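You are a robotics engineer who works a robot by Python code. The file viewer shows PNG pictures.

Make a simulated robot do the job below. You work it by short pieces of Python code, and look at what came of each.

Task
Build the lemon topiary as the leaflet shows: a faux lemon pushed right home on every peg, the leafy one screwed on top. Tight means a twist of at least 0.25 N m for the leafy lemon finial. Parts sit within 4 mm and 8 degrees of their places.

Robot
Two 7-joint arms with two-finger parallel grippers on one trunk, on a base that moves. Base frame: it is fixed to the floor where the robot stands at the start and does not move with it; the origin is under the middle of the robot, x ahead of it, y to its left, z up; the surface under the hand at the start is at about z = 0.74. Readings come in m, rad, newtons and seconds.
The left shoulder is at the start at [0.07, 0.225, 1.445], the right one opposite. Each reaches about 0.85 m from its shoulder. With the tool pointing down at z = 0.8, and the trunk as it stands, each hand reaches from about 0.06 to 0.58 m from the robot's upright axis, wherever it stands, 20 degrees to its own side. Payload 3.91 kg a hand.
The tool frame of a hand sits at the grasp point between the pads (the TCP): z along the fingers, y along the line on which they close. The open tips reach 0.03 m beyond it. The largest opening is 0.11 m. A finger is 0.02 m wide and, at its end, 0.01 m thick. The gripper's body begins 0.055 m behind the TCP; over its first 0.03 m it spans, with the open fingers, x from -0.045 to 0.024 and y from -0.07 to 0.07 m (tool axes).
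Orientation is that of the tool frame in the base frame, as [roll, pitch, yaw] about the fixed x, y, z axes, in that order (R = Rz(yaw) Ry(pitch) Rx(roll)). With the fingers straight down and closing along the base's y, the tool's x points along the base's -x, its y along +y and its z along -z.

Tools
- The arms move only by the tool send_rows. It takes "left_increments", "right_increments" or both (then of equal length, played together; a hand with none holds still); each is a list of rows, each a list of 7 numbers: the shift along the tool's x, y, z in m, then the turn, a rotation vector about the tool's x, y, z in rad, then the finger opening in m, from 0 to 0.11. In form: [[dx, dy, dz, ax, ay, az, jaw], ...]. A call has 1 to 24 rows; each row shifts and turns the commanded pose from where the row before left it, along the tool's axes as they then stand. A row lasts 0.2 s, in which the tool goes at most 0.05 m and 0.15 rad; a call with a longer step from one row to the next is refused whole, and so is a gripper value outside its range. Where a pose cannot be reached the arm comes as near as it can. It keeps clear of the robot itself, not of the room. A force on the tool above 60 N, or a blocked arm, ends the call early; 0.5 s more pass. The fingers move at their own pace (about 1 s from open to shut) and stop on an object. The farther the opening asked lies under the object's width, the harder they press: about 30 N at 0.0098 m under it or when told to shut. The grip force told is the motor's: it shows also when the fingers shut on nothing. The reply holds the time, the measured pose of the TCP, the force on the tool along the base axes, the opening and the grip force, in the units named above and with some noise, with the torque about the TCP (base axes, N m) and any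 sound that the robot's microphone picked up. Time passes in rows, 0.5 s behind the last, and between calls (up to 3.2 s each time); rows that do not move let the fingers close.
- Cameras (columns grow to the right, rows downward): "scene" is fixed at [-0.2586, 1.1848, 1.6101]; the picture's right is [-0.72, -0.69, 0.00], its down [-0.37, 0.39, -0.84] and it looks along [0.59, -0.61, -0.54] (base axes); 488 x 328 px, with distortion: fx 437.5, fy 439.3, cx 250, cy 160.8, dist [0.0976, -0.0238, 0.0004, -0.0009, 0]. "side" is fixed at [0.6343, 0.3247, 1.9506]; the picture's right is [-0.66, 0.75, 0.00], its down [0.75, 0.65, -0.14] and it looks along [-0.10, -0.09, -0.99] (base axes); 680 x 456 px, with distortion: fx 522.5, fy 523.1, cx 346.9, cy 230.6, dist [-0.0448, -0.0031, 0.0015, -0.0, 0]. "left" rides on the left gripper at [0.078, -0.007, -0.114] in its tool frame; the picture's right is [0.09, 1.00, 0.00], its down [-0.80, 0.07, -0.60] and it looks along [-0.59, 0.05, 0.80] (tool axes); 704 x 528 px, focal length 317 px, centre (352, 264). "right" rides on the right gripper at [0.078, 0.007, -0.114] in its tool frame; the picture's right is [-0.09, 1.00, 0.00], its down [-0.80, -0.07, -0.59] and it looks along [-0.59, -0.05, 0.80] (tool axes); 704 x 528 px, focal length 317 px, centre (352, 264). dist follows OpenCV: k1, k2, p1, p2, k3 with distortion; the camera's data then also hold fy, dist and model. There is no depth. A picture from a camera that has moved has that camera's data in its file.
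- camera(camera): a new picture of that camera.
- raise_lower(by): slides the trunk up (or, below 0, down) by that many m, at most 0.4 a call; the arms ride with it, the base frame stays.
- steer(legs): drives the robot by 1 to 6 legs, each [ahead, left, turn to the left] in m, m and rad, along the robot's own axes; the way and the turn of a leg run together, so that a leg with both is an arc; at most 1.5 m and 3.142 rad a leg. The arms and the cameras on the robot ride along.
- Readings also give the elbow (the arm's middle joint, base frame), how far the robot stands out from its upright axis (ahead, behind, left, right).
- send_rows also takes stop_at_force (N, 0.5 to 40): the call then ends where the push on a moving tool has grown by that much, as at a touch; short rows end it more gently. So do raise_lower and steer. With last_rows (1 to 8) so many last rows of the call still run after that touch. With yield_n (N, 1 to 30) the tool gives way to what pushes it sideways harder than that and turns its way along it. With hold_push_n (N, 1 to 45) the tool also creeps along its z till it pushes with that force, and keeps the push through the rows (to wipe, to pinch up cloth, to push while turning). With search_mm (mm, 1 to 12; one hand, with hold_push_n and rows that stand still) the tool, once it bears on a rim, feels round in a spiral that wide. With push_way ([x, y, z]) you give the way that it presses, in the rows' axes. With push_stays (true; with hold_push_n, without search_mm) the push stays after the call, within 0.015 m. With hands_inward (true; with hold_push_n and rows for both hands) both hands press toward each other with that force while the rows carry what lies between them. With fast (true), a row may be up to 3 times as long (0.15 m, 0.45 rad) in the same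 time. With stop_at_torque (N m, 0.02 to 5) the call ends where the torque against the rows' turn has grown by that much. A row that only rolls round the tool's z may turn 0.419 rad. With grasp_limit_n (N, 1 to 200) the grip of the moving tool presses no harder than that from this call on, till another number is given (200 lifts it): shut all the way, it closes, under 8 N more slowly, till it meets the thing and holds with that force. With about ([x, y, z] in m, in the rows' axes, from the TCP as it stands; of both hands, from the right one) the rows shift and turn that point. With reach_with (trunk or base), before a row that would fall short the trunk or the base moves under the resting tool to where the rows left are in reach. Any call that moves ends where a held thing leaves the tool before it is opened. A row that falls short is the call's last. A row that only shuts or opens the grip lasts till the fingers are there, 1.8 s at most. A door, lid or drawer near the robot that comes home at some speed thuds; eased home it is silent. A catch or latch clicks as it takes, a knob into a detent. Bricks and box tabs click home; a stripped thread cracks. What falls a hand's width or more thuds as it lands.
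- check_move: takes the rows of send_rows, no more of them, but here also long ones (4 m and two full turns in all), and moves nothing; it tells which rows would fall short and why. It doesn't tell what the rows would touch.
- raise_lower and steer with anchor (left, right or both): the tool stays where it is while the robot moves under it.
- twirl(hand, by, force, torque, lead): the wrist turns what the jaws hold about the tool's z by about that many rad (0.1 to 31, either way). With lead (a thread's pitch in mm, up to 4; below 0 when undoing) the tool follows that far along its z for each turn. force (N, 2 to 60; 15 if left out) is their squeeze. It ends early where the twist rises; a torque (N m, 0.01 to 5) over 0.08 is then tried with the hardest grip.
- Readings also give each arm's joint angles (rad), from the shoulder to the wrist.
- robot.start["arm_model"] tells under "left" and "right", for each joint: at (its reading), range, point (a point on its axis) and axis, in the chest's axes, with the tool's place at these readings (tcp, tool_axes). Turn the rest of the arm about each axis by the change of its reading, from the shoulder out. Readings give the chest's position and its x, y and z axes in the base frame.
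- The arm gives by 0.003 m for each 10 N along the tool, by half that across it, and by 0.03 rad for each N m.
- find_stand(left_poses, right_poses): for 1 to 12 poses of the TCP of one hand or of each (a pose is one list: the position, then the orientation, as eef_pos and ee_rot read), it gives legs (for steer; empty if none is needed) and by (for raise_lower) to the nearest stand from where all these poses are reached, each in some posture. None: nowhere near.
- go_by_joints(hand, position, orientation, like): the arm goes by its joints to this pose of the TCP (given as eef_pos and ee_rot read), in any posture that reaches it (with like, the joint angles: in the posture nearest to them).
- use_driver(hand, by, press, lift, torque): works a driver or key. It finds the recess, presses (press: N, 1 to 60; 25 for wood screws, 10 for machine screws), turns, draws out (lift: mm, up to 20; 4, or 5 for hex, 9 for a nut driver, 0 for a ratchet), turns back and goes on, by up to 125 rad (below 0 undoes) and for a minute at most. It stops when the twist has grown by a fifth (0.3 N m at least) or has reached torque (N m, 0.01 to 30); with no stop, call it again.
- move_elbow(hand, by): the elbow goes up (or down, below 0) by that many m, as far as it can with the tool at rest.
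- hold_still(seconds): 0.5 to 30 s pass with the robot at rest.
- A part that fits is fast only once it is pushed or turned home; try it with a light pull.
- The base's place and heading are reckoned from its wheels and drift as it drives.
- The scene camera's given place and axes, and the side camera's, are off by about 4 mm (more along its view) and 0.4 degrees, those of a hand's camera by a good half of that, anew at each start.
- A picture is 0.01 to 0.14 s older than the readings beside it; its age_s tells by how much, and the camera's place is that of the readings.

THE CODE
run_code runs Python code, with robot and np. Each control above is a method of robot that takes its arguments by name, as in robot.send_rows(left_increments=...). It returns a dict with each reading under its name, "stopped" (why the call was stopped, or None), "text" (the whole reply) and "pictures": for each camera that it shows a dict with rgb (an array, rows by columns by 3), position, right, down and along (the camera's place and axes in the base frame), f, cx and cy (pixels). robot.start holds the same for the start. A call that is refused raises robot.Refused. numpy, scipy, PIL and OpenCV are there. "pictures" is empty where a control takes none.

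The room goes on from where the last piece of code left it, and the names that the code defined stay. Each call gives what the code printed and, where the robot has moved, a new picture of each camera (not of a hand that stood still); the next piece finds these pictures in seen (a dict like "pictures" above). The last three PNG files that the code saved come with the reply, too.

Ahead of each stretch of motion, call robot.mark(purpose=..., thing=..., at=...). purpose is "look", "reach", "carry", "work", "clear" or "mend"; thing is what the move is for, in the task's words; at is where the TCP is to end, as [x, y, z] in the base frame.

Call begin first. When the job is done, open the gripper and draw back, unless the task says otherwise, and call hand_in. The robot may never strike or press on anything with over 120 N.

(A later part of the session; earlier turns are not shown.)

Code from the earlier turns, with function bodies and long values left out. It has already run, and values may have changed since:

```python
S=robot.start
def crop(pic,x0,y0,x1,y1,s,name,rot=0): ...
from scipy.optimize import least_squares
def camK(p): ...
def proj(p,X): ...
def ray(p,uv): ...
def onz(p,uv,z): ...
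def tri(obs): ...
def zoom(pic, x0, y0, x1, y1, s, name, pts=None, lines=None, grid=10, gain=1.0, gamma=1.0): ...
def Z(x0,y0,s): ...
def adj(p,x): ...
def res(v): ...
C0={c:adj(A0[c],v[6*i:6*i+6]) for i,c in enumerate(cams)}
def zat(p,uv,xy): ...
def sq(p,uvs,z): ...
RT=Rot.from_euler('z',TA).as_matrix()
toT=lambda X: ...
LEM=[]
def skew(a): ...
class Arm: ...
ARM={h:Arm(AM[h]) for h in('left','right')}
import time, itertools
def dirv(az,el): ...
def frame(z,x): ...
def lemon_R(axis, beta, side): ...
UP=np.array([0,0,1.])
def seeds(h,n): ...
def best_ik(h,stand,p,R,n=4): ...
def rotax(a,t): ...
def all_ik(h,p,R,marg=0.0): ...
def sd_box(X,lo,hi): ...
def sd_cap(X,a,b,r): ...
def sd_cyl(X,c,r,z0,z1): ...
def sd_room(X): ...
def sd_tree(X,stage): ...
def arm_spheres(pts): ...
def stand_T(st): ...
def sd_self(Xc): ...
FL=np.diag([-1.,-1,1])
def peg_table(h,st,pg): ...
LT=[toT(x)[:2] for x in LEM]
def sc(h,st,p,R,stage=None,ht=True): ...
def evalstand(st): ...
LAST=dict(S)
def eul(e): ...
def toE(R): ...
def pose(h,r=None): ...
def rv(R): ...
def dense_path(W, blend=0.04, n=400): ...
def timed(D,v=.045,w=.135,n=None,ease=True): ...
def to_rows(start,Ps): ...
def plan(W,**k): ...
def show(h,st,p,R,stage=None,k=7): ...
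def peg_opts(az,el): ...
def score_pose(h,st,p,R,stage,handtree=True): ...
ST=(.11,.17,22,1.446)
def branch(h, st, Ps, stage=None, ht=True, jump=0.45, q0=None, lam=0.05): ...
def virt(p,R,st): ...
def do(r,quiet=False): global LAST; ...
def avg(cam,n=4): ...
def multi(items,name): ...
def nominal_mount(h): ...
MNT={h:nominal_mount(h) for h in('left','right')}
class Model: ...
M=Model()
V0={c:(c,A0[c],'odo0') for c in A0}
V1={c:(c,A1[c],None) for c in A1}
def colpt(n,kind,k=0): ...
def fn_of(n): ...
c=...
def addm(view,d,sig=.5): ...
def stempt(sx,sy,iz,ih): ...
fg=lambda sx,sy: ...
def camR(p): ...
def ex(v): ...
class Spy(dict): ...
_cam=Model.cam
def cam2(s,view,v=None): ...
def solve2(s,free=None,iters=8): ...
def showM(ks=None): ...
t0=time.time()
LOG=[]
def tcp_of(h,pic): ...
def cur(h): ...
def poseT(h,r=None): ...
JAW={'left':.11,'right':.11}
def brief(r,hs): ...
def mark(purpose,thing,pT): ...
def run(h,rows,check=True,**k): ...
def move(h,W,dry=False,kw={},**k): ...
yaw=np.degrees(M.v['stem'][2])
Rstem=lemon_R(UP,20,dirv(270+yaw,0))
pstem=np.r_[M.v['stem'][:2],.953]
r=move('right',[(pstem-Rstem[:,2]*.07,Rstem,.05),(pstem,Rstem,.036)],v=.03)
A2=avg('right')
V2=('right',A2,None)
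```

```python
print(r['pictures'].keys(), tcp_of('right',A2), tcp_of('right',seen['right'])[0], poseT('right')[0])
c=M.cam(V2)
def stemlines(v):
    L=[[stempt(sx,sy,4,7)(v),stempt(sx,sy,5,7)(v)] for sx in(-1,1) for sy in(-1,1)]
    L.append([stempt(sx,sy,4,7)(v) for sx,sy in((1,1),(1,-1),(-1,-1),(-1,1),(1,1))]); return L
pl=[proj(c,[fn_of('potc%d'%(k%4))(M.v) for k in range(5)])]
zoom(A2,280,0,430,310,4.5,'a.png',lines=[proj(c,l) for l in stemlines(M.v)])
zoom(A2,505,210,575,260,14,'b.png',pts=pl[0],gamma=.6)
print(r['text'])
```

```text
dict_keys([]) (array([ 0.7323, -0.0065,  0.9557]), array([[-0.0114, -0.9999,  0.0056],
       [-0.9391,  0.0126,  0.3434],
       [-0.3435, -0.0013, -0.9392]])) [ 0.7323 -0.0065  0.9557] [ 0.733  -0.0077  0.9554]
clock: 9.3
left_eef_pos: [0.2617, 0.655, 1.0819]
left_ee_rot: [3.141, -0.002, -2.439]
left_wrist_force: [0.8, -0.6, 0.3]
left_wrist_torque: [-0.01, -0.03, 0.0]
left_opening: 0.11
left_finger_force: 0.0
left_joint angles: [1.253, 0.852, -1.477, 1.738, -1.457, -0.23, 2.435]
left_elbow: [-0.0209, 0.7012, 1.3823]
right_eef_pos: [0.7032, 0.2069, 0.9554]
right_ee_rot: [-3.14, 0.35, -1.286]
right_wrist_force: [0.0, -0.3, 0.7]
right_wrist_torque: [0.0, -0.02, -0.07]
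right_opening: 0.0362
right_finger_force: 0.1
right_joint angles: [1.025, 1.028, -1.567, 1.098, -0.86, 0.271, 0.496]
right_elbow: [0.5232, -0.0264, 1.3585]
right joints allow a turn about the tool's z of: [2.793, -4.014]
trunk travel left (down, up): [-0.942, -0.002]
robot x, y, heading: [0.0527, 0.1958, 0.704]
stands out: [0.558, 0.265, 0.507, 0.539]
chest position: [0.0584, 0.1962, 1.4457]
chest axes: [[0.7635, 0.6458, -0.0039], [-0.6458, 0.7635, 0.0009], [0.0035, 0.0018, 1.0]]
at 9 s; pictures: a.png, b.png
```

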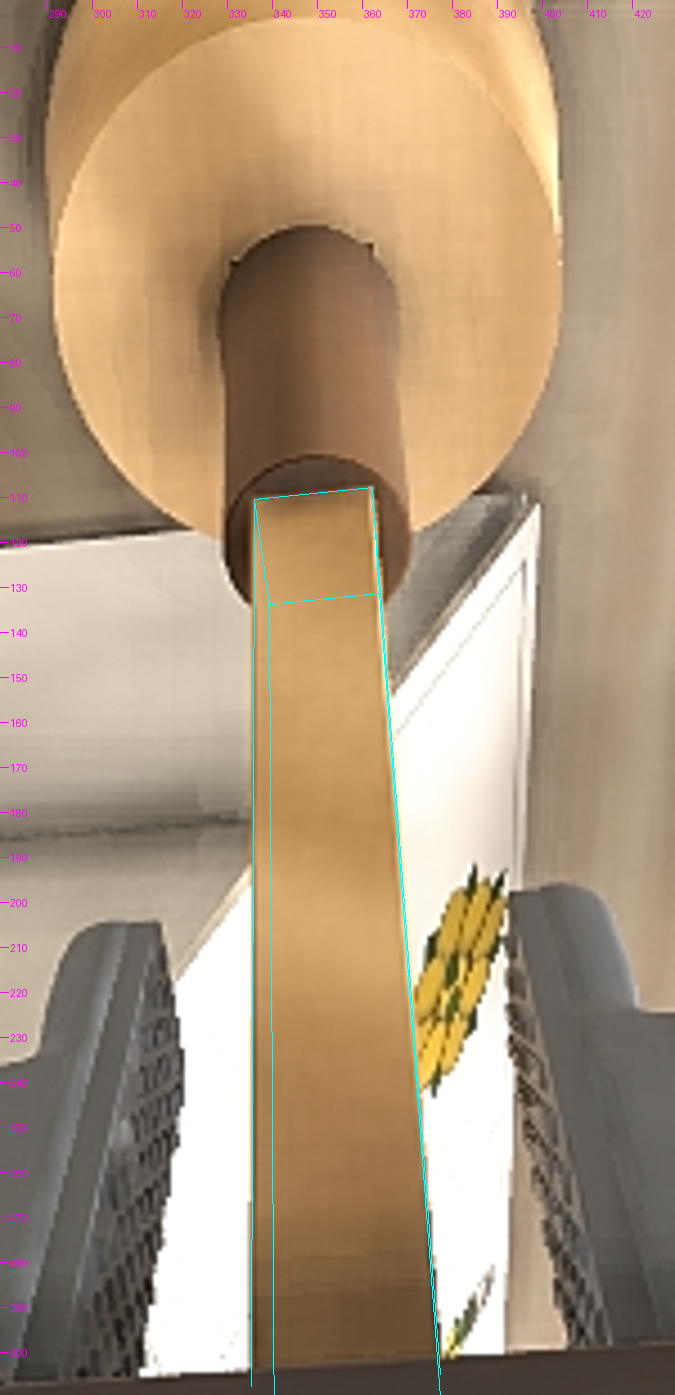

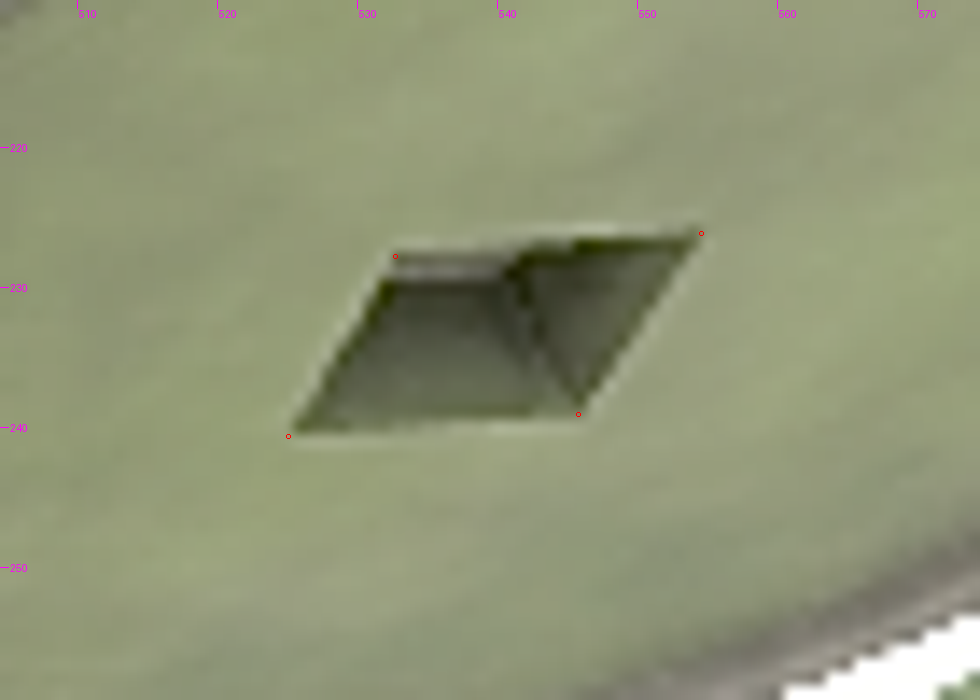

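```python
zb=Z(505,210,14); za=Z(280,0,4.5)
addm(V2,dict(potc3=zb(393,255),potc2=zb(703,233),potc1=zb(581,413),potc0=zb(289,435)))
M.add(V2,stempt(1,-1,4,7),za(254,499),.5,'stem');M.add(V2,stempt(-1,-1,4,7),za(372,488),.5,'stem')
M.solve();showM(['pot','stem','cam_right'])
def shift(h,d,jaw,n=1):
    p,R=cur(h); return [[*map(float,R.T@np.array(d)/n),0,0,0,jaw]]*n
r=run('right',shift('right',[0,.002,0],.03)+[[0,0,0,0,0,0,0.0]],check=False)
G_stem=cur('right'); print(G_stem[0])
```

```text
pot [ 0.5598  0.1461  0.8415 -0.0056  0.0102] [0.0004 0.0008 0.0009 0.013  0.0001]
stem [ 0.7324 -0.0034 -0.013   1.0003  0.8545  0.9837  0.9876  0.0078  0.0051] [0.0002 0.0009 0.0142 0.0012 0.0015 0.0012 0.0012 0.0001 0.0002]
cam_right [-0.0003  0.0004  0.0016 -0.0001 -0.0079  0.0017] [0.0003 0.0007 0.0009 0.0013 0.0012 0.0014]
t 10.9 stopped: None
  right cam-TCP [ 0.7318 -0.0026  0.9555] read-cam [ 2.4 -1.9 -0.2] [-1.  2.  3.] F(T) [-0.6 -0.1  3.9] Tq [-0.04  0.05 -0.02] open 0.0157 grip 30.1 q [ 1.02  1.02 -1.57  1.09 -0.86  0.27  0.5 ]
  * right joints allow a turn about the tool's z of : [2.793, -4.014]
  chest z 1.4472
[ 0.7318 -0.0026  0.9555]
at 11 s; pictures: scene, right, side
```

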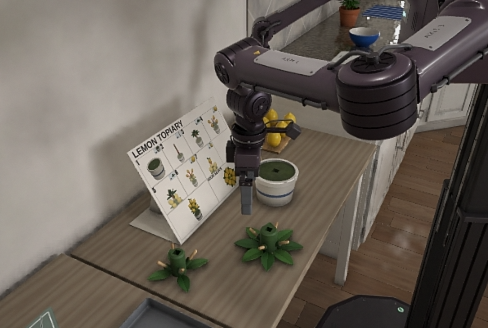

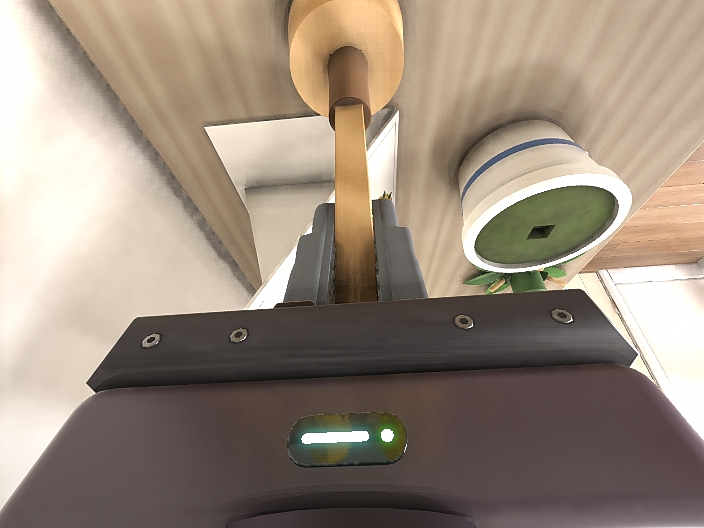

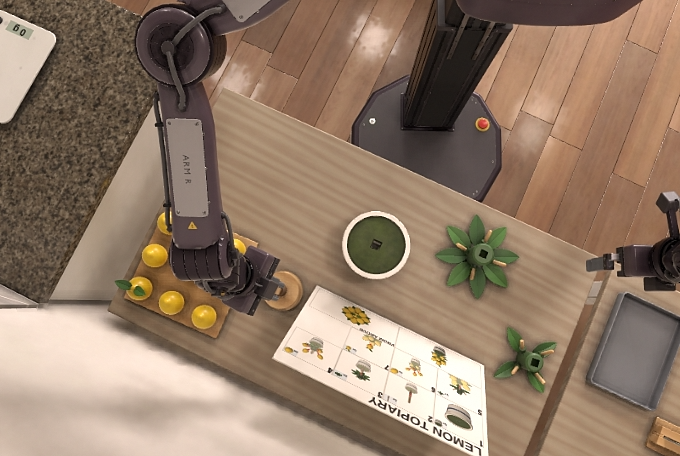

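```python
p0,R0=G_stem; off=np.r_[M.v['stem'][:2],0]-p0*[1,1,0]
Rpot=ex([0,0,M.v['pot'][3]-M.v['stem'][2]])@R0
ph=np.r_[M.v['pot'][:2],p0[2]+.118]-off
W=[(p0+[0,0,.128],R0,0.,.05),(ph+[0,0,.004],Rpot,0.)]
c=cur('right'); D=dense_path([(c[0],c[1],0.)]+W)
Ps=[(p0+[0,0,z],R0,0.) for z in(.005,.015,.032,.055)]
D=[d for d in D if d[0][2]>=p0[2]+.055]; Ps+=timed(D,v=.032)
rows=to_rows(c,Ps); print(len(rows))
mark('carry','stem',ph)
r=run('right',rows)
```

```text
15
t 15.0 stopped: None
  right cam-TCP [0.5599 0.1457 1.0746] read-cam [ 1.5 -1.6  0.2] [-3. -1.  2.] F(T) [-0.5 -0.9 -0.2] Tq [0.01 0.02 0.  ] open 0.0157 grip 30.1 q [ 1.12  1.19 -1.5   2.05 -1.   -0.18  1.15]
  * right joints allow a turn about the tool's z of : [1.92, -4.189]
  chest z 1.4476
at 15 s; pictures: scene, right, side
```

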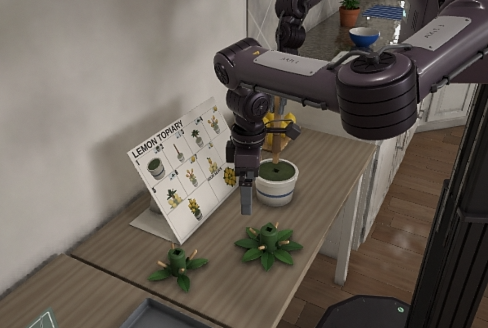

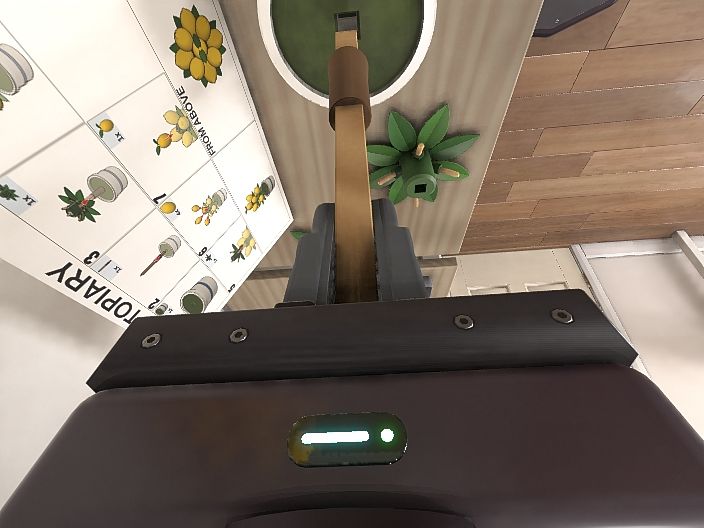

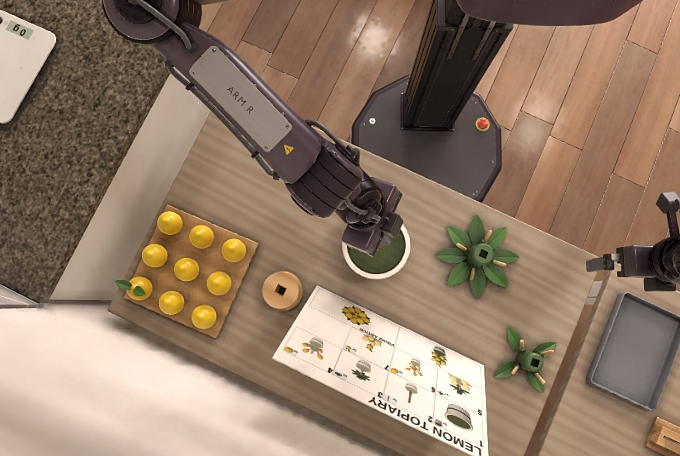

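```python
A3=avg('right'); V3=('right',A3,None); c=M.cam(V3); pn,Rn=tcp_of('right',A3)
mv=lambda X:(np.array(X)-G_stem[0])@G_stem[1]@Rn.T+pn
L=[proj(c,mv(l)) for l in stemlines(M.v)]
zoom(A3,315,0,385,130,11,'a.png',lines=L,pts=proj(c,[fn_of('potc%d'%k)(M.v) for k in range(4)]),gamma=.7)
crop(A3,0,0,300,320,4.5,'b.png',rot=-125)
A3s=avg('scene'); cs=M.cam(('scene',A3s,'odo0'))
ax=np.r_[M.v['stem'][:2],0]
zoom(A3s,255,110,300,190,14,'c.png',pts=proj(cs,mv([ax+[0,0,z] for z in(.796,.776,.766,.756,.746)])),gamma=.7)
```

```text
at 15 s; pictures: a.png, b.png, c.png
```

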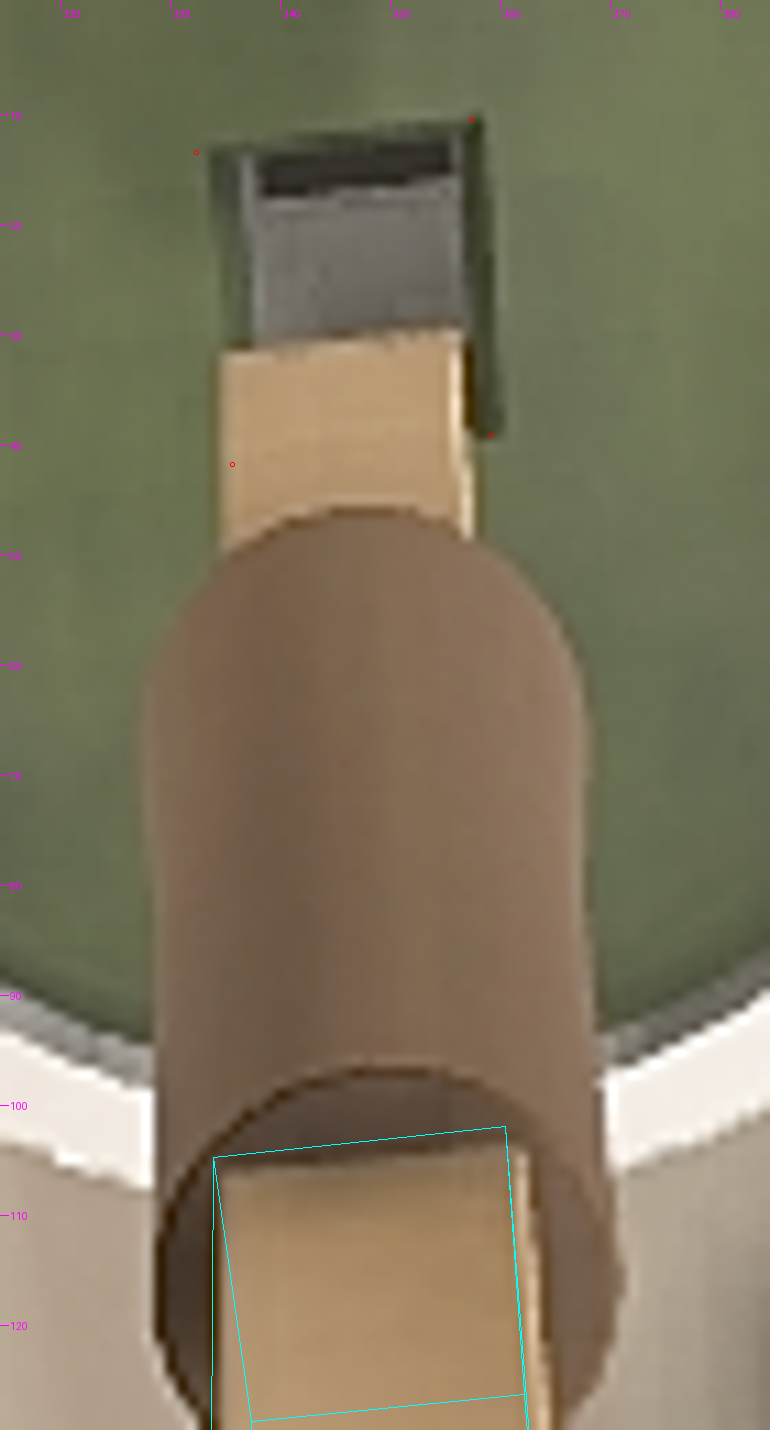

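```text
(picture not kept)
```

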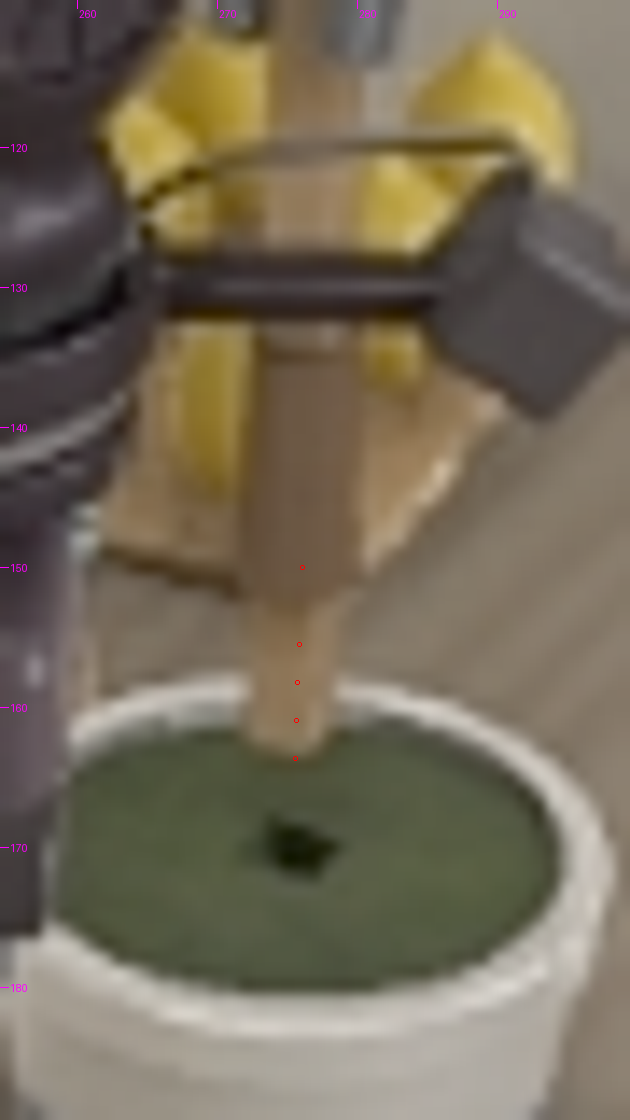

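```python
z3=Z(315,0,11); dz=pn[2]-G_stem[0][2]
h=onz(c,[z3(206,146),z3(483,115),z3(503,434)],M.v['pot'][2]); hc=(h[0]+h[2])/2; print('hole',h,hc)
for zt in(.749,.751,.753):
    t=onz(c,[z3(221,351),z3(463,327)],zt+dz); print('tip',t.mean(0)+[0,.0079,0]-hc,np.linalg.norm(t[0]-t[1]),np.degrees(np.arctan2(*(t[0]-t[1])[[1,0]])))
t=onz(c,[z3(219,1170),z3(527,1148)],M.v['stem'][4]+dz); print('shoulder',t.mean(0)+[0,.0079,0]-hc,np.linalg.norm(t[0]-t[1]),np.degrees(np.arctan2(*(t[0]-t[1])[[1,0]])))
print('hole yaw',np.degrees(np.arctan2(*(h[0]-h[1])[[1,0]])),np.degrees(np.arctan2(*(h[2]-h[1])[[1,0]]))-90)
print(rv(Rn@G_stem[1].T),rv(Rn@tcp_of('right',A2)[1].T))
```

```text
hole [[0.5692 0.1355 0.8415]
 [0.5487 0.1358 0.8415]
 [0.5487 0.1564 0.8415]] [0.5589 0.1459 0.8415]
tip [0.001  0.001  0.0267] 0.01707127775063538 -1.1860711923494984
tip [0.0009 0.0002 0.0287] 0.016951978003379296 -1.186071192349532
tip [ 0.0009 -0.0005  0.0307] 0.016832678256123213 -1.186071192349566
shoulder [0.001  0.     0.1322] 0.016452513046165865 -2.165740542273306
hole yaw -0.7218935894099121 -0.1262439021186026
[-0.0011  0.0002  0.0082] [-0.0015  0.0024  0.0069]
at 15 s; pictures: none, as the robot has not moved
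```

```python
def line(h,d,jaw,step=.005,R=None):
    R=cur(h)[1] if R is None else R; d=np.array(d,float); n=max(1,int(np.ceil(np.linalg.norm(d)/step-1e-6)))
    return [[*map(float,R.T@d/n),0,0,0,jaw] for _ in range(n)]
mark('work','stem',pn+[0,0,-.074])
rows=line('right',[-.0009,-.0002,-.015],0.)+line('right',[0,0,-.065],0.)
r=run('right',rows,stop_at_force=10)
print(r['text'][:200]); print('travel',cur('right')[0]-pn)
```

```text
t 19.1 stopped: stopped in row 17 (right hand): the force on the tool changed by as much as was asked; the commanded pose now lies on the row's line, as far along as the tool got
  right cam-TCP [0.5601 0.1461 1.003 ] read-cam [-0.7 -1.5 -1.5] [ 0. -3. -1.] F(T) [ 0.6  0.6 -1.2] Tq [ 0.13 -0.02  0.  ] open 0.0157 grip 30.0 q [ 1.01  1.11 -1.59  1.91 -0.81 -0.23  1.02]
  * right joints allow a turn about the tool's z of : [2.094, -4.189]
  * stopped in row 17 (right hand) : the force on the tool changed by as much as was asked; the commanded pose now lies on the row's line, as far along as the tool got
  chest z 1.4471
clock: 19.1
left_eef_pos: [0.2619, 0.657, 1.0814]
left_ee_rot: [3.141, -0.002, -2.439]
left_wrist_force: [-0.3, -0.5, -0.1]
left_wrist_torque: [-0.02, -0.02, 0.0]
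left_opening: 0.11
left_finger_force:
travel [ 0.0002  0.0004 -0.0717]
at 19 s; pictures: scene, right, side
```

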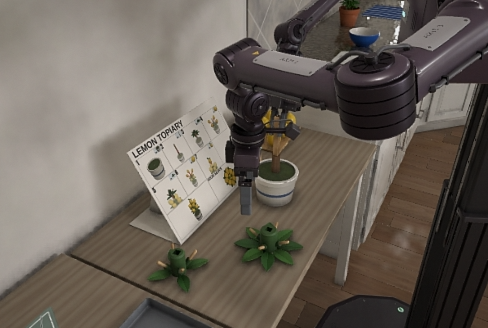

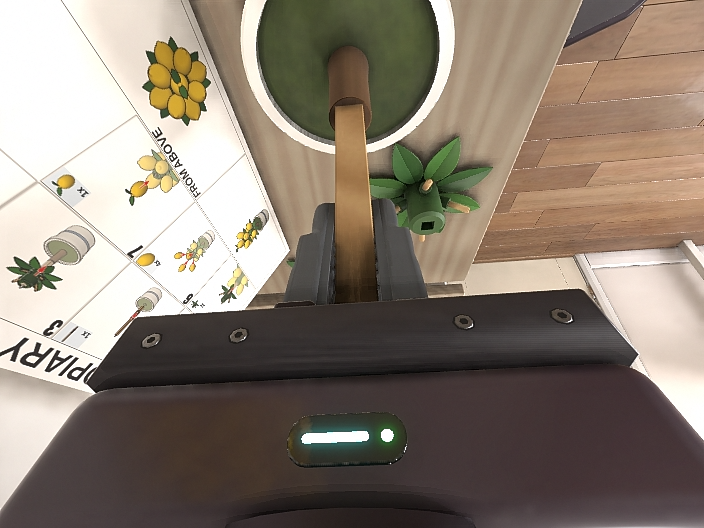

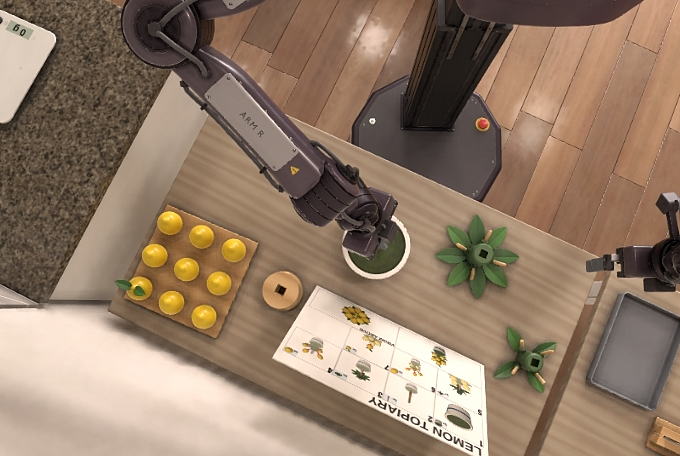

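```python
def press(h,d,F,jaw=0.,n=6,**k):
    p,R=cur(h); d=np.array(d,float); d/=np.linalg.norm(d)
    r=run(h,[[0,0,0,0,0,0,jaw]]*n,check=False,hold_push_n=F,push_way=[float(x) for x in R.T@d],**k)
    print('  moved along',round(float((cur(h)[0]-p)@d)*1e3,1),'mm'); return r
r=press('right',-UP,25)
A4=avg('right')
zoom(A4,315,20,385,130,11,'a.png',gamma=.7)
```

```text
t 20.4 stopped: None
  right cam-TCP [0.5594 0.1465 1.0005] read-cam [ 1.4 -1.3 -0. ] [-2.  0.  2.] F(T) [-2.4 -3.2 23.5] Tq [-0.1   0.19 -0.03] open 0.0158 grip 30.1 q [ 1.    1.1  -1.59  1.88 -0.81 -0.22  1.  ]
  * left_mean force : [0.37, 0.33, -0.02]
  * right_mean force : [-0.83, -2.5, 17.85]
  * right joints allow a turn about the tool's z of : [2.094, -4.189]
  chest z 1.4475
  moved along 2.4 mm
at 20 s; pictures: scene, side, a.png
```

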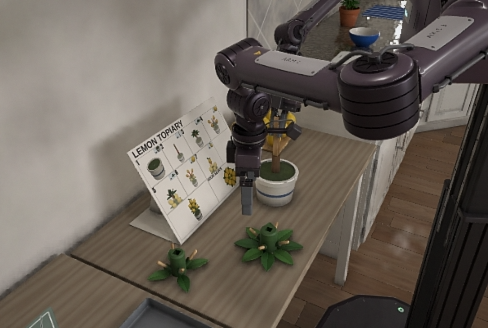

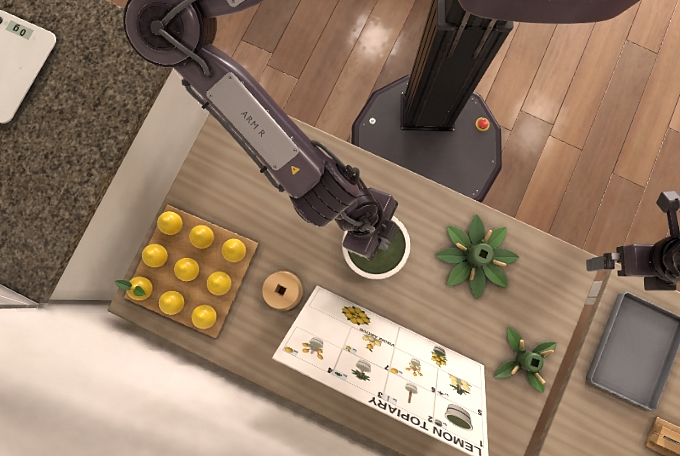

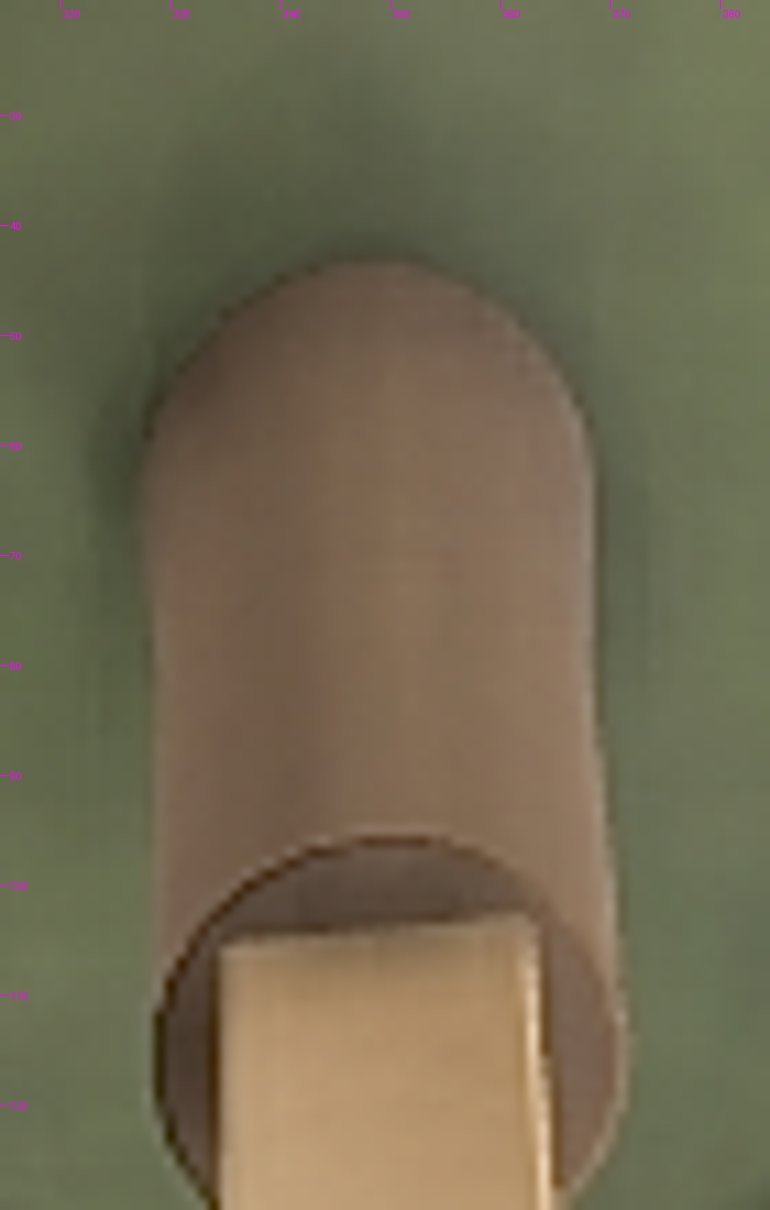

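```python
mark('work','stem',cur('right')[0])
r=press('right',UP,5,n=5)
```

```text
t 21.8 stopped: None
  right cam-TCP [0.5585 0.1482 1.0098] read-cam [ 2.3 -2.8  0.8] [-1. -1.  2.] F(T) [-0.   1.7 -1. ] Tq [0.21 0.02 0.03] open 0.0157 grip 29.8 q [ 1.01  1.13 -1.57  1.92 -0.83 -0.22  1.02]
  * left_mean force : [0.25, 0.12, 0.13]
  * right_mean force : [-0.95, 0.41, 2.75]
  * right joints allow a turn about the tool's z of : [2.094, -4.189]
  chest z 1.4471
  moved along 9.3 mm
at 22 s; pictures: scene, right, side
```

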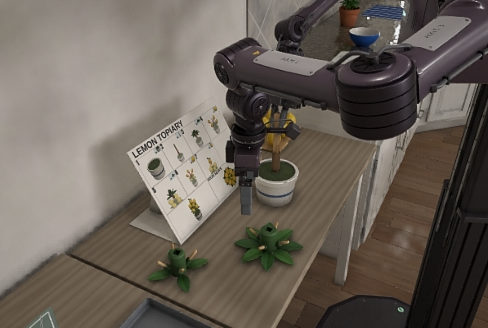

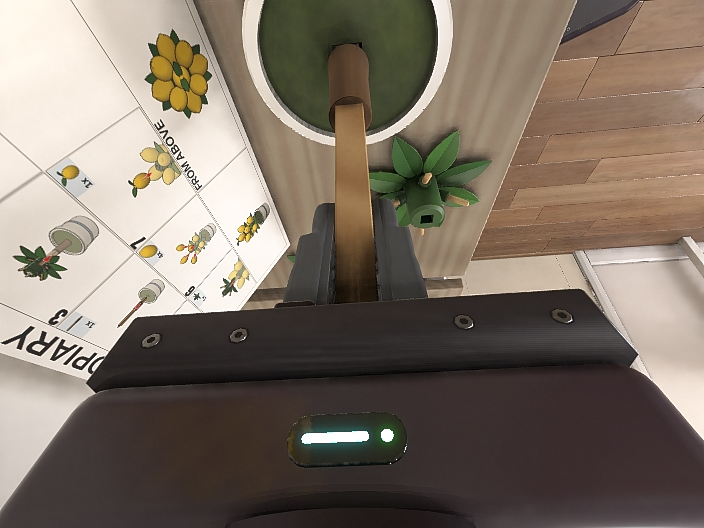

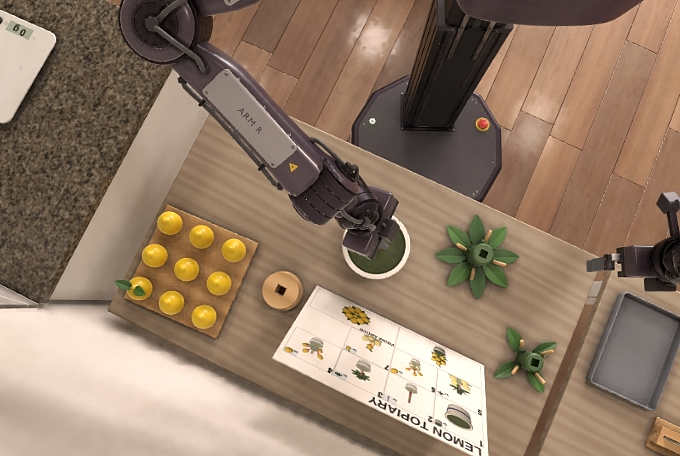

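```python
A5=avg('right',6)
multi([(A2,322,35,378,90,9,dict(gamma=.7)),(A4,322,35,378,90,9,dict(gamma=.6)),(A5,322,35,378,90,9,dict(gamma=.6))],'a.png')
# pot rim circle fit in the three pictures gives the true rise
def rimpts(pic,c0,r0):
    g=pic['rgb'].astype(np.float32); w=g.min(2); out=[]
    from scipy.ndimage import map_coordinates
    cam=M.cam(('right',pic,None))
    for a in np.radians(np.arange(0,360,4)):
        rr=np.linspace(r0-.005,r0+.005,61); uv=proj(cam,np.c_[c0[0]+rr*np.cos(a),c0[1]+rr*np.sin(a),np.full(61,c0[2])])
        if uv.min()<1 or (abs(uv[30,0]-352)<28): continue
        val=map_coordinates(w,[uv[:,1],uv[:,0]],order=1); 
        if val[-15:].max()-val[:10].mean()<70: continue
        th=(val[-25:].max()+val[:10].min())/2; i=np.argmax(val>th); f=(th-val[i-1])/(val[i]-val[i-1]); out.append(uv[i-1]+(uv[i]-uv[i-1])*f)
    return cam,np.array(out)
for nm,pic in(('A3',A3),('A4',A4),('A5',A5)):
    cam,uv=rimpts(pic,[.5598,.1461,.847],.062)
    def f(x):
        X=onz(cam,uv,x[2]); return np.hypot(X[:,0]-x[0],X[:,1]-x[1])-.0615
    s=least_squares(f,[.56,.146,.847],loss='soft_l1',f_scale=.0003); print(nm,len(uv),s.x,np.std(s.fun),'TCP rel. to rim',tcp_of('right',pic)[0]-s.x)
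```

```text
A3 40 [0.5586 0.144  0.8491] 0.0006901394514760802 TCP rel. to rim [0.0013 0.0017 0.2255]
A4 52 [0.5586 0.1425 0.8488] 0.0004437366027815066 TCP rel. to rim [0.0008 0.004  0.1517]
A5 49 [0.5576 0.1448 0.8477] 0.00040668017562389783 TCP rel. to rim [0.0009 0.0034 0.1621]
at 22 s; pictures: a.png
```

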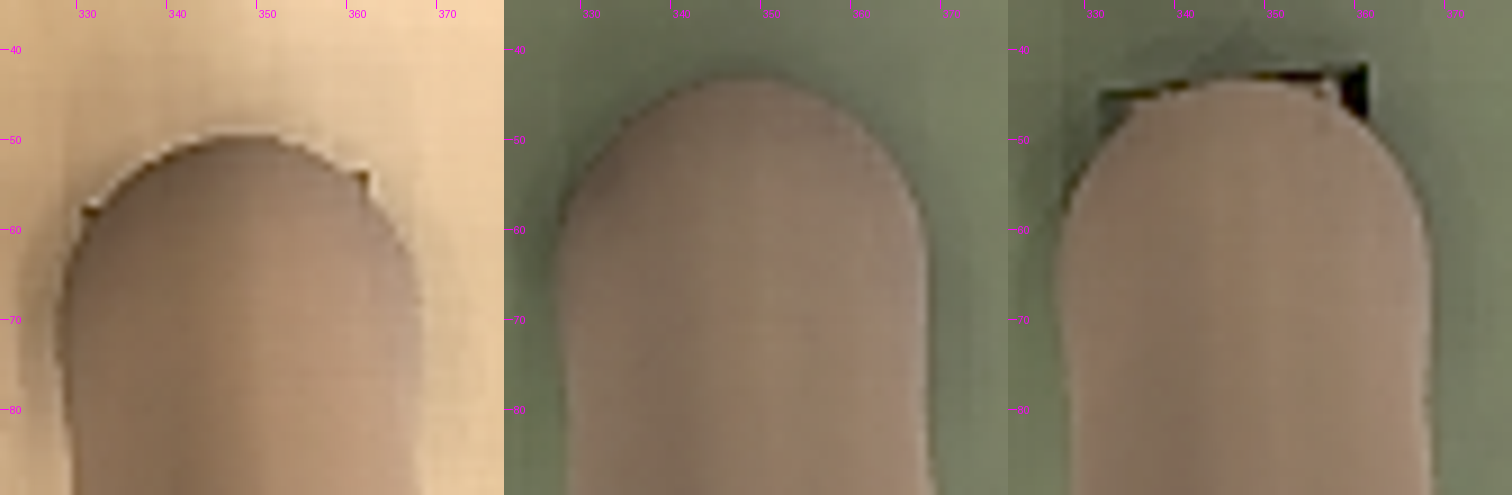

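```python
p5=cur('right')[0]
mark('work','stem',p5-[0,0,.01])
r=run('right',line('right',[0,-.0005,-.008],0.,.004),check=False)
r=press('right',-UP,30,n=5)
A6=avg('right');
cam,uv=rimpts(A6,[.5598,.1461,.847],.062)
s=least_squares(lambda x:(lambda X:np.hypot(X[:,0]-x[0],X[:,1]-x[1])-.0615)(onz(cam,uv,x[2])),[.56,.146,.847],loss='soft_l1',f_scale=.0003); print(tcp_of('right',A6)[0]-s.x)
for zc in(1.446,1.40,1.36,1.32):
    print(zc,[[round(sc('right',ST[:3]+(zc,),[LT[i][0]+.004,LT[i][1]+.008,.79],lemon_R(UP,b,dirv(180,0)),1),2) for b in(30,45)] for i in(2,1,0,5,4,3,8,7)])
```

```text
t 22.7 stopped: None
  right cam-TCP [0.5588 0.1469 1.0038] read-cam [ 1.7 -2.3 -2. ] [1. 0. 1.] F(T) [ 0.2  2.6 -0.5] Tq [ 0.43 -0.03 -0.03] open 0.0157 grip 29.9 q [ 1.    1.12 -1.58  1.91 -0.8  -0.22  1.  ]
  * right joints allow a turn about the tool's z of : [2.094, -4.189]
  chest z 1.4471
t 24.1 stopped: None
  right cam-TCP [0.5581 0.1461 0.9973] read-cam [ 1.1 -0.5 -1.8] [ 0.  1. -0.] F(T) [-1.1 -2.3 24.2] Tq [-0.02  0.25  0.04] open 0.0159 grip 29.7 q [ 0.99  1.1  -1.58  1.88 -0.8  -0.22  0.99]
  * left_mean force : [0.16, -0.01, -0.12]
  * right_mean force : [-0.69, -1.3, 18.37]
  * right joints allow a turn about the tool's z of : [2.094, -4.189]
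  chest z 1.4471
  moved along 6.6 mm
[-0.0001  0.0028  0.1481]
1.446 [[np.float64(0.61), np.float64(0.58)], [np.float64(0.41), np.float64(0.36)], [0, 0], [np.float64(-0.01), np.float64(0.02)], [0, 0], [0, 0], [0, 0], [0, 0]]
1.4 [[np.float64(0.86), np.float64(0.85)], [np.float64(0.71), np.float64(0.69)], [np.float64(0.43), np.float64(0.41)], [np.float64(0.49), np.float64(0.51)], [np.float64(0.24), np.float64(0.28)], [0, 0], [0, 0], [0, 0]]
1.36 [[np.float64(1.03), np.float64(1.03)], [np.float64(0.9), np.float64(0.89)], [np.float64(0.62), np.float64(0.56)], [np.float64(0.7), np.float64(0.75)], [np.float64(0.53), np.float64(0.58)], [np.float64(0.16), np.float64(0.24)], [np.float64(0.08), np.float64(0.25)], [0, 0]]
1.32 [[np.float64(1.04), np.float64(1.03)], [np.float64(1.05), np.float64(1.06)], [np.float64(0.62), np.float64(0.56)], [np.float64(0.87), np.float64(0.93)], [np.float64(0.72), np.float64(0.78)], [np.float64(0.47), np.float64(0.53)], [np.float64(0.42), np.float64(0.54)], [np.float64(0.13), np.float64(0.31)]]
at 24 s; pictures: scene, right, side
```

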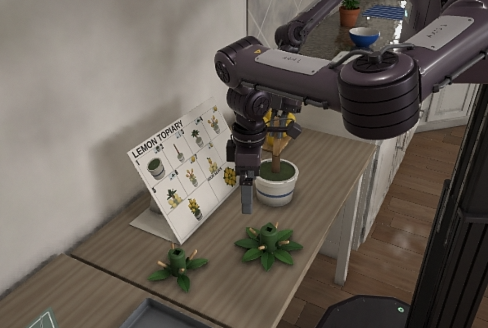

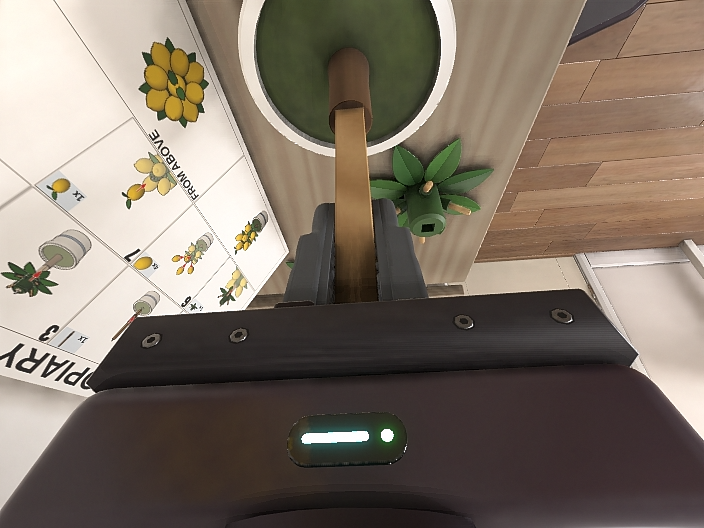

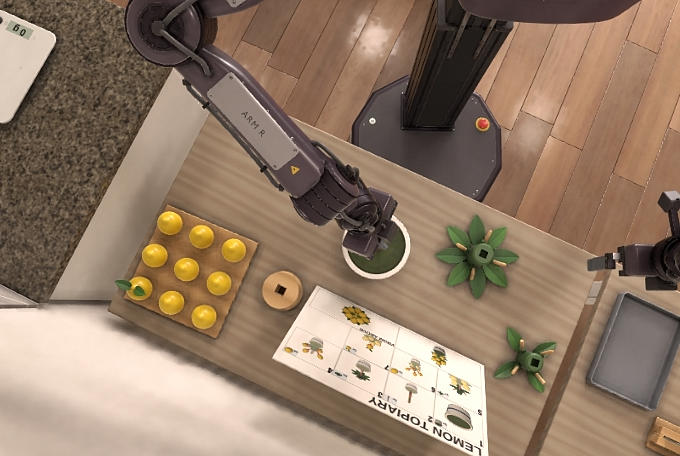

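```python
ST=(.1075,.1695,23.3,1.446); POT=np.array([.5598,.1461,0])
def shape(): return M.v['zt'][0]+M.v['Bs'][0]
Btop=np.r_[M.v['B'][:2],shape()]
azB=135+np.degrees(M.v['B'][2]); RB=lemon_R(UP,45,dirv(azB,0))@FL; pB=Btop+dirv(azB,0)*.004-UP*.006
RBp=lemon_R(UP,45,dirv(135,0))@FL; pBp=POT+dirv(135,0)*.004
W=[(pB-RB[:,2]*.09,RB,.08),(pB,RB,.07,0),(pB+[0,0,.20],RB,0),(pB+[.02,-.07,.32],RB,0),(pBp+[0,0,1.115],RBp,0,0),(pBp+[0,0,.957],RBp,0)]
Ps=timed(dense_path(W),v=.025,w=.1,ease=False); m,Q=branch('left',ST,Ps); print(m); print(Q[::5] if m>-5 else Q)
qL=np.array(LAST['left_joint angles'])
Rz,o=stand_T(ST)
for t in np.linspace(0,1,7):
    p,R,P_,_=ARM['left'].fk(qL+(Q[0]-qL)*t,True); print(np.round(Rz@p+o,3),np.round(Rz@R[:,2],2),np.round(Rz@P_[3]+o,2))
print(cur('left'))
```

```text
0.4638334721495836
[[ 0.6743  0.705  -1.7688  1.3466 -0.0357  0.0975 -2.384 ]
 [ 0.6745  0.6287 -1.6911  1.3434 -0.1144  0.0252 -2.384 ]
 [ 0.7647  0.8592 -1.5456  1.7889 -0.3285 -0.1677 -2.2847]
 [ 0.9502  0.8235 -1.486   2.0387 -0.5537 -0.3545 -1.9867]
 [ 0.91    0.4354 -1.3718  1.8807 -0.7176 -0.5552 -1.8873]
 [ 0.9049  0.2199 -1.5396  1.6055 -0.5084 -0.5353 -1.9867]]
[0.441 0.55  1.087] [ 0.01  0.   -1.  ] [0.19 0.68 1.38]
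[0.453 0.512 1.034] [ 0.06 -0.15 -0.99] [0.19 0.67 1.36]
[0.461 0.48  0.986] [ 0.13 -0.28 -0.95] [0.18 0.66 1.34]
[0.465 0.453 0.944] [ 0.21 -0.38 -0.9 ] [0.18 0.66 1.32]
[0.463 0.433 0.906] [ 0.31 -0.44 -0.84] [0.17 0.65 1.3 ]
[0.456 0.418 0.874] [ 0.41 -0.48 -0.78] [0.16 0.64 1.28]
[0.442 0.407 0.848] [ 0.51 -0.49 -0.71] [0.15 0.63 1.26]
(array([0.4418, 0.5517, 1.0846]), array([[-0.9185, -0.3955,  0.0004],
       [-0.3955,  0.9184, -0.0022],
       [ 0.0005, -0.0021, -1.    ]]))
at 24 s; pictures: none, as the robot has not moved
```

```python
cs0=M.cam(V0['side'])
LEMT=[]
for x in LEM:
    uv=proj(C0['side'],x)[0]; LEMT.append(onz(cs0,uv,.781))
LEMT=np.array(LEMT); print(LEMT)
RP=lemon_R(UP,45,dirv(180,0))
wait=LEMT[2]-RP[:,2]*.105
c0=cur('right')
mid=c0[0]+[0,-.075,.015]
W=[(c0[0]+[0,0,.003],c0[1],.045),(mid,c0[1],.07,.03),(np.array([.60,-.10,.95]),c0[1]@ex(.7*rv(c0[1].T@RP)),.075),(wait,RP,.075)]
Ps=[(c0[0]+[0,0,.003],c0[1],.045),(c0[0]+[0,0,.003],c0[1],.045),(c0[0]+[0,0,.003],c0[1],.045)]+timed(dense_path(W))
m,Q=branch('right',ST,Ps[6:],q0=np.array(LAST['right_joint angles']),jump=.6); print(len(Ps),m,Q[[0,-1]] if m>-5 else Q)
rows=to_rows(c0,Ps)
mark('clear','stem',wait)
r=run('right',rows)
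```

```text
[[ 0.6996 -0.3002  0.781 ]
 [ 0.6974 -0.2203  0.781 ]
 [ 0.6949 -0.1404  0.781 ]
 [ 0.7803 -0.2977  0.781 ]
 [ 0.7781 -0.2181  0.781 ]
 [ 0.7756 -0.1382  0.781 ]
 [ 0.8555 -0.2936  0.781 ]
 [ 0.8578 -0.2158  0.781 ]
 [ 0.8556 -0.136   0.781 ]]
18 -8 1
t 28.1 stopped: None
  right cam-TCP [ 0.6216 -0.1423  0.844 ] read-cam [ 0.1 -1.2 -0.4] [-1.  0.  0.] F(T) [-0.9  0.7  0.4] Tq [-0.    0.03  0.02] open 0.0749 grip 0.1 q [ 0.41  1.13 -1.81  1.34  0.58 -0.5   1.84]
  * right joints allow a turn about the tool's z of : [1.396, -5.061]
  chest z 1.4477
at 28 s; pictures: scene, right, side
```

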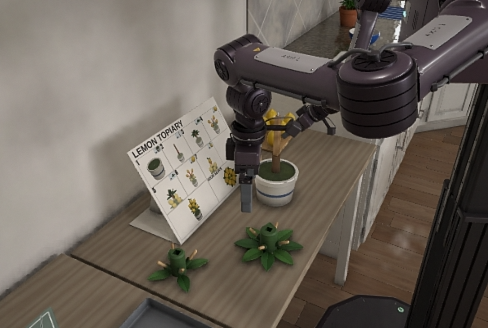

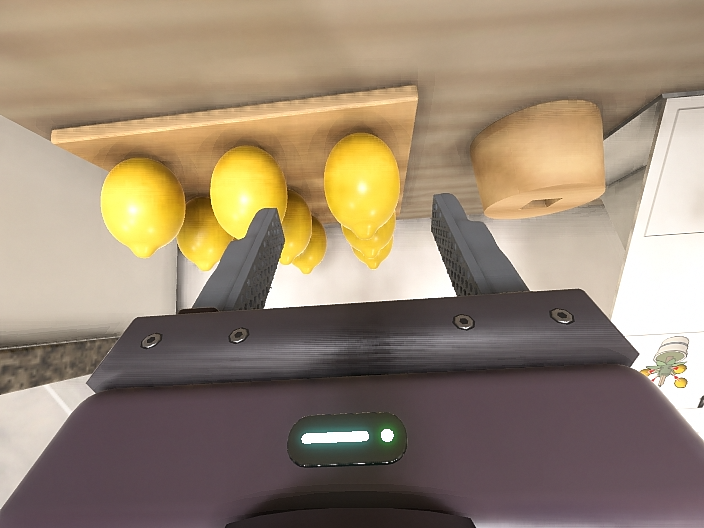

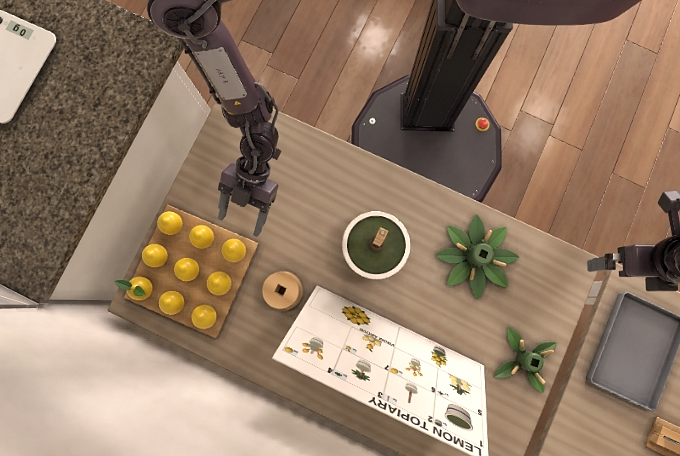

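```python
def goj(h,p,R,like):
    r=do(robot.go_by_joints(hand=h,position=[float(x) for x in RT@p],orientation=[float(x) for x in toE(RT@R)],like=[float(x) for x in like]),True); brief(r,[h]); return r
A7=avg('right',6); V7=('right',A7,None)
mark('reach','big leaf collar',pB)
r=goj('left',pB-RB[:,2]*.09,RB,[0.6743,0.705,-1.7688,1.3466,-0.0357,0.0975,-2.384])
A8=avg('left'); V8=('left',A8,None)
```

```text
t 34.7 stopped: None
  left cam-TCP [0.4275 0.417  0.8674] read-cam [0.3 0.7 1.3] [-2. -3.  0.] F(T) [0.1 0.2 0. ] Tq [0.   0.01 0.01] open 0.11 grip 0.1 q [ 0.69  0.81 -1.76  1.47 -0.05  0.07 -2.4 ]
  chest z 1.4475
at 35 s; pictures: scene, left, side
```

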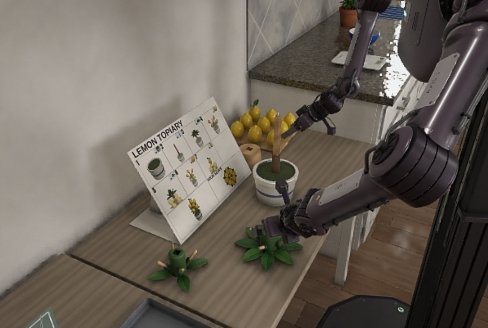

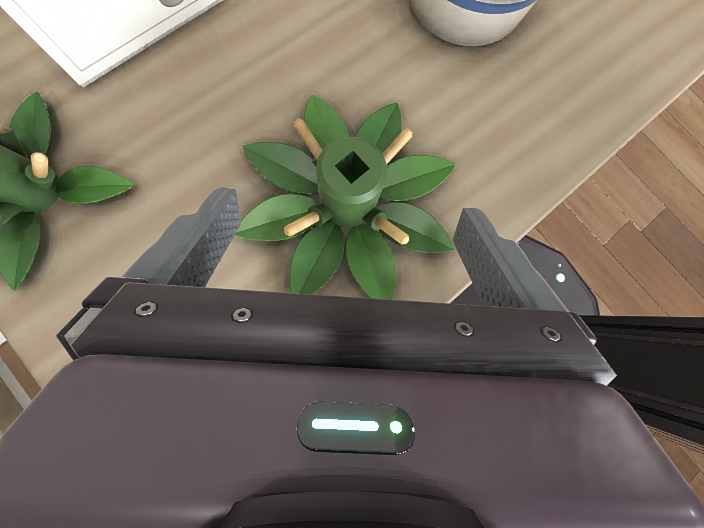

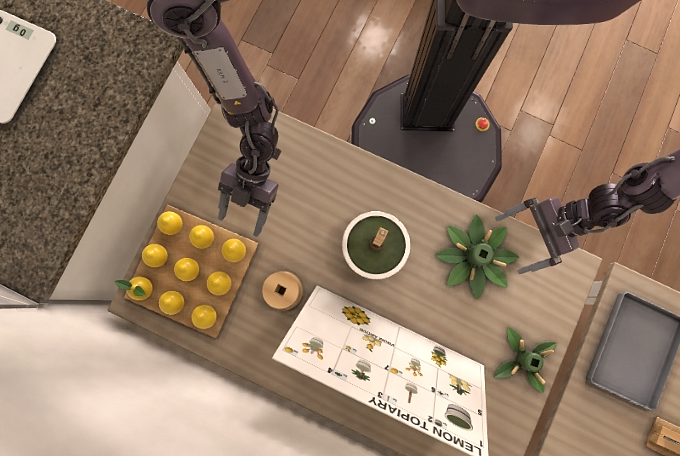

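```python
c=M.cam(V8)
BN=['B_c%d'%k for k in range(4)]+['B_%s%s'%(a,b) for a in'pb' for b in('+x','+y','-x','-y')]+['B_l%d'%k for k in range(8)]
uv=proj(c,[fn_of(n)(M.v) for n in BN])
for n,u in zip(BN,uv): print(n,np.round((u+.5-[230,85])*6))
zoom(A8,230,85,465,305,6,'a.png',pts=uv,gamma=.75)
zoom(A8,0,70,150,300,5,'b.png',pts=proj(c,[fn_of(n)(M.v) for n in['S_l0','S_l2','S_l3','S_p3','S_b3','leafletA']]),gamma=.75)
```

```text
B_c0 [620. 481.]
B_c1 [720. 591.]
B_c2 [832. 498.]
B_c3 [733. 390.]
B_p+x [401. 220.]
B_p+y [341. 878.]
B_p-x [1045.  928.]
B_p-y [1068.  279.]
B_b+x [544. 433.]
B_b+y [517. 778.]
B_b-x [882. 805.]
B_b-y [899. 462.]
B_l0 [998. 101.]
B_l1 [484.  54.]
B_l2 [ 72. 366.]
B_l3 [ 11. 891.]
B_l4 [ 376. 1315.]
B_l5 [ 945. 1349.]
B_l6 [1342.  984.]
B_l7 [1349.  472.]
at 35 s; pictures: a.png, b.png
```

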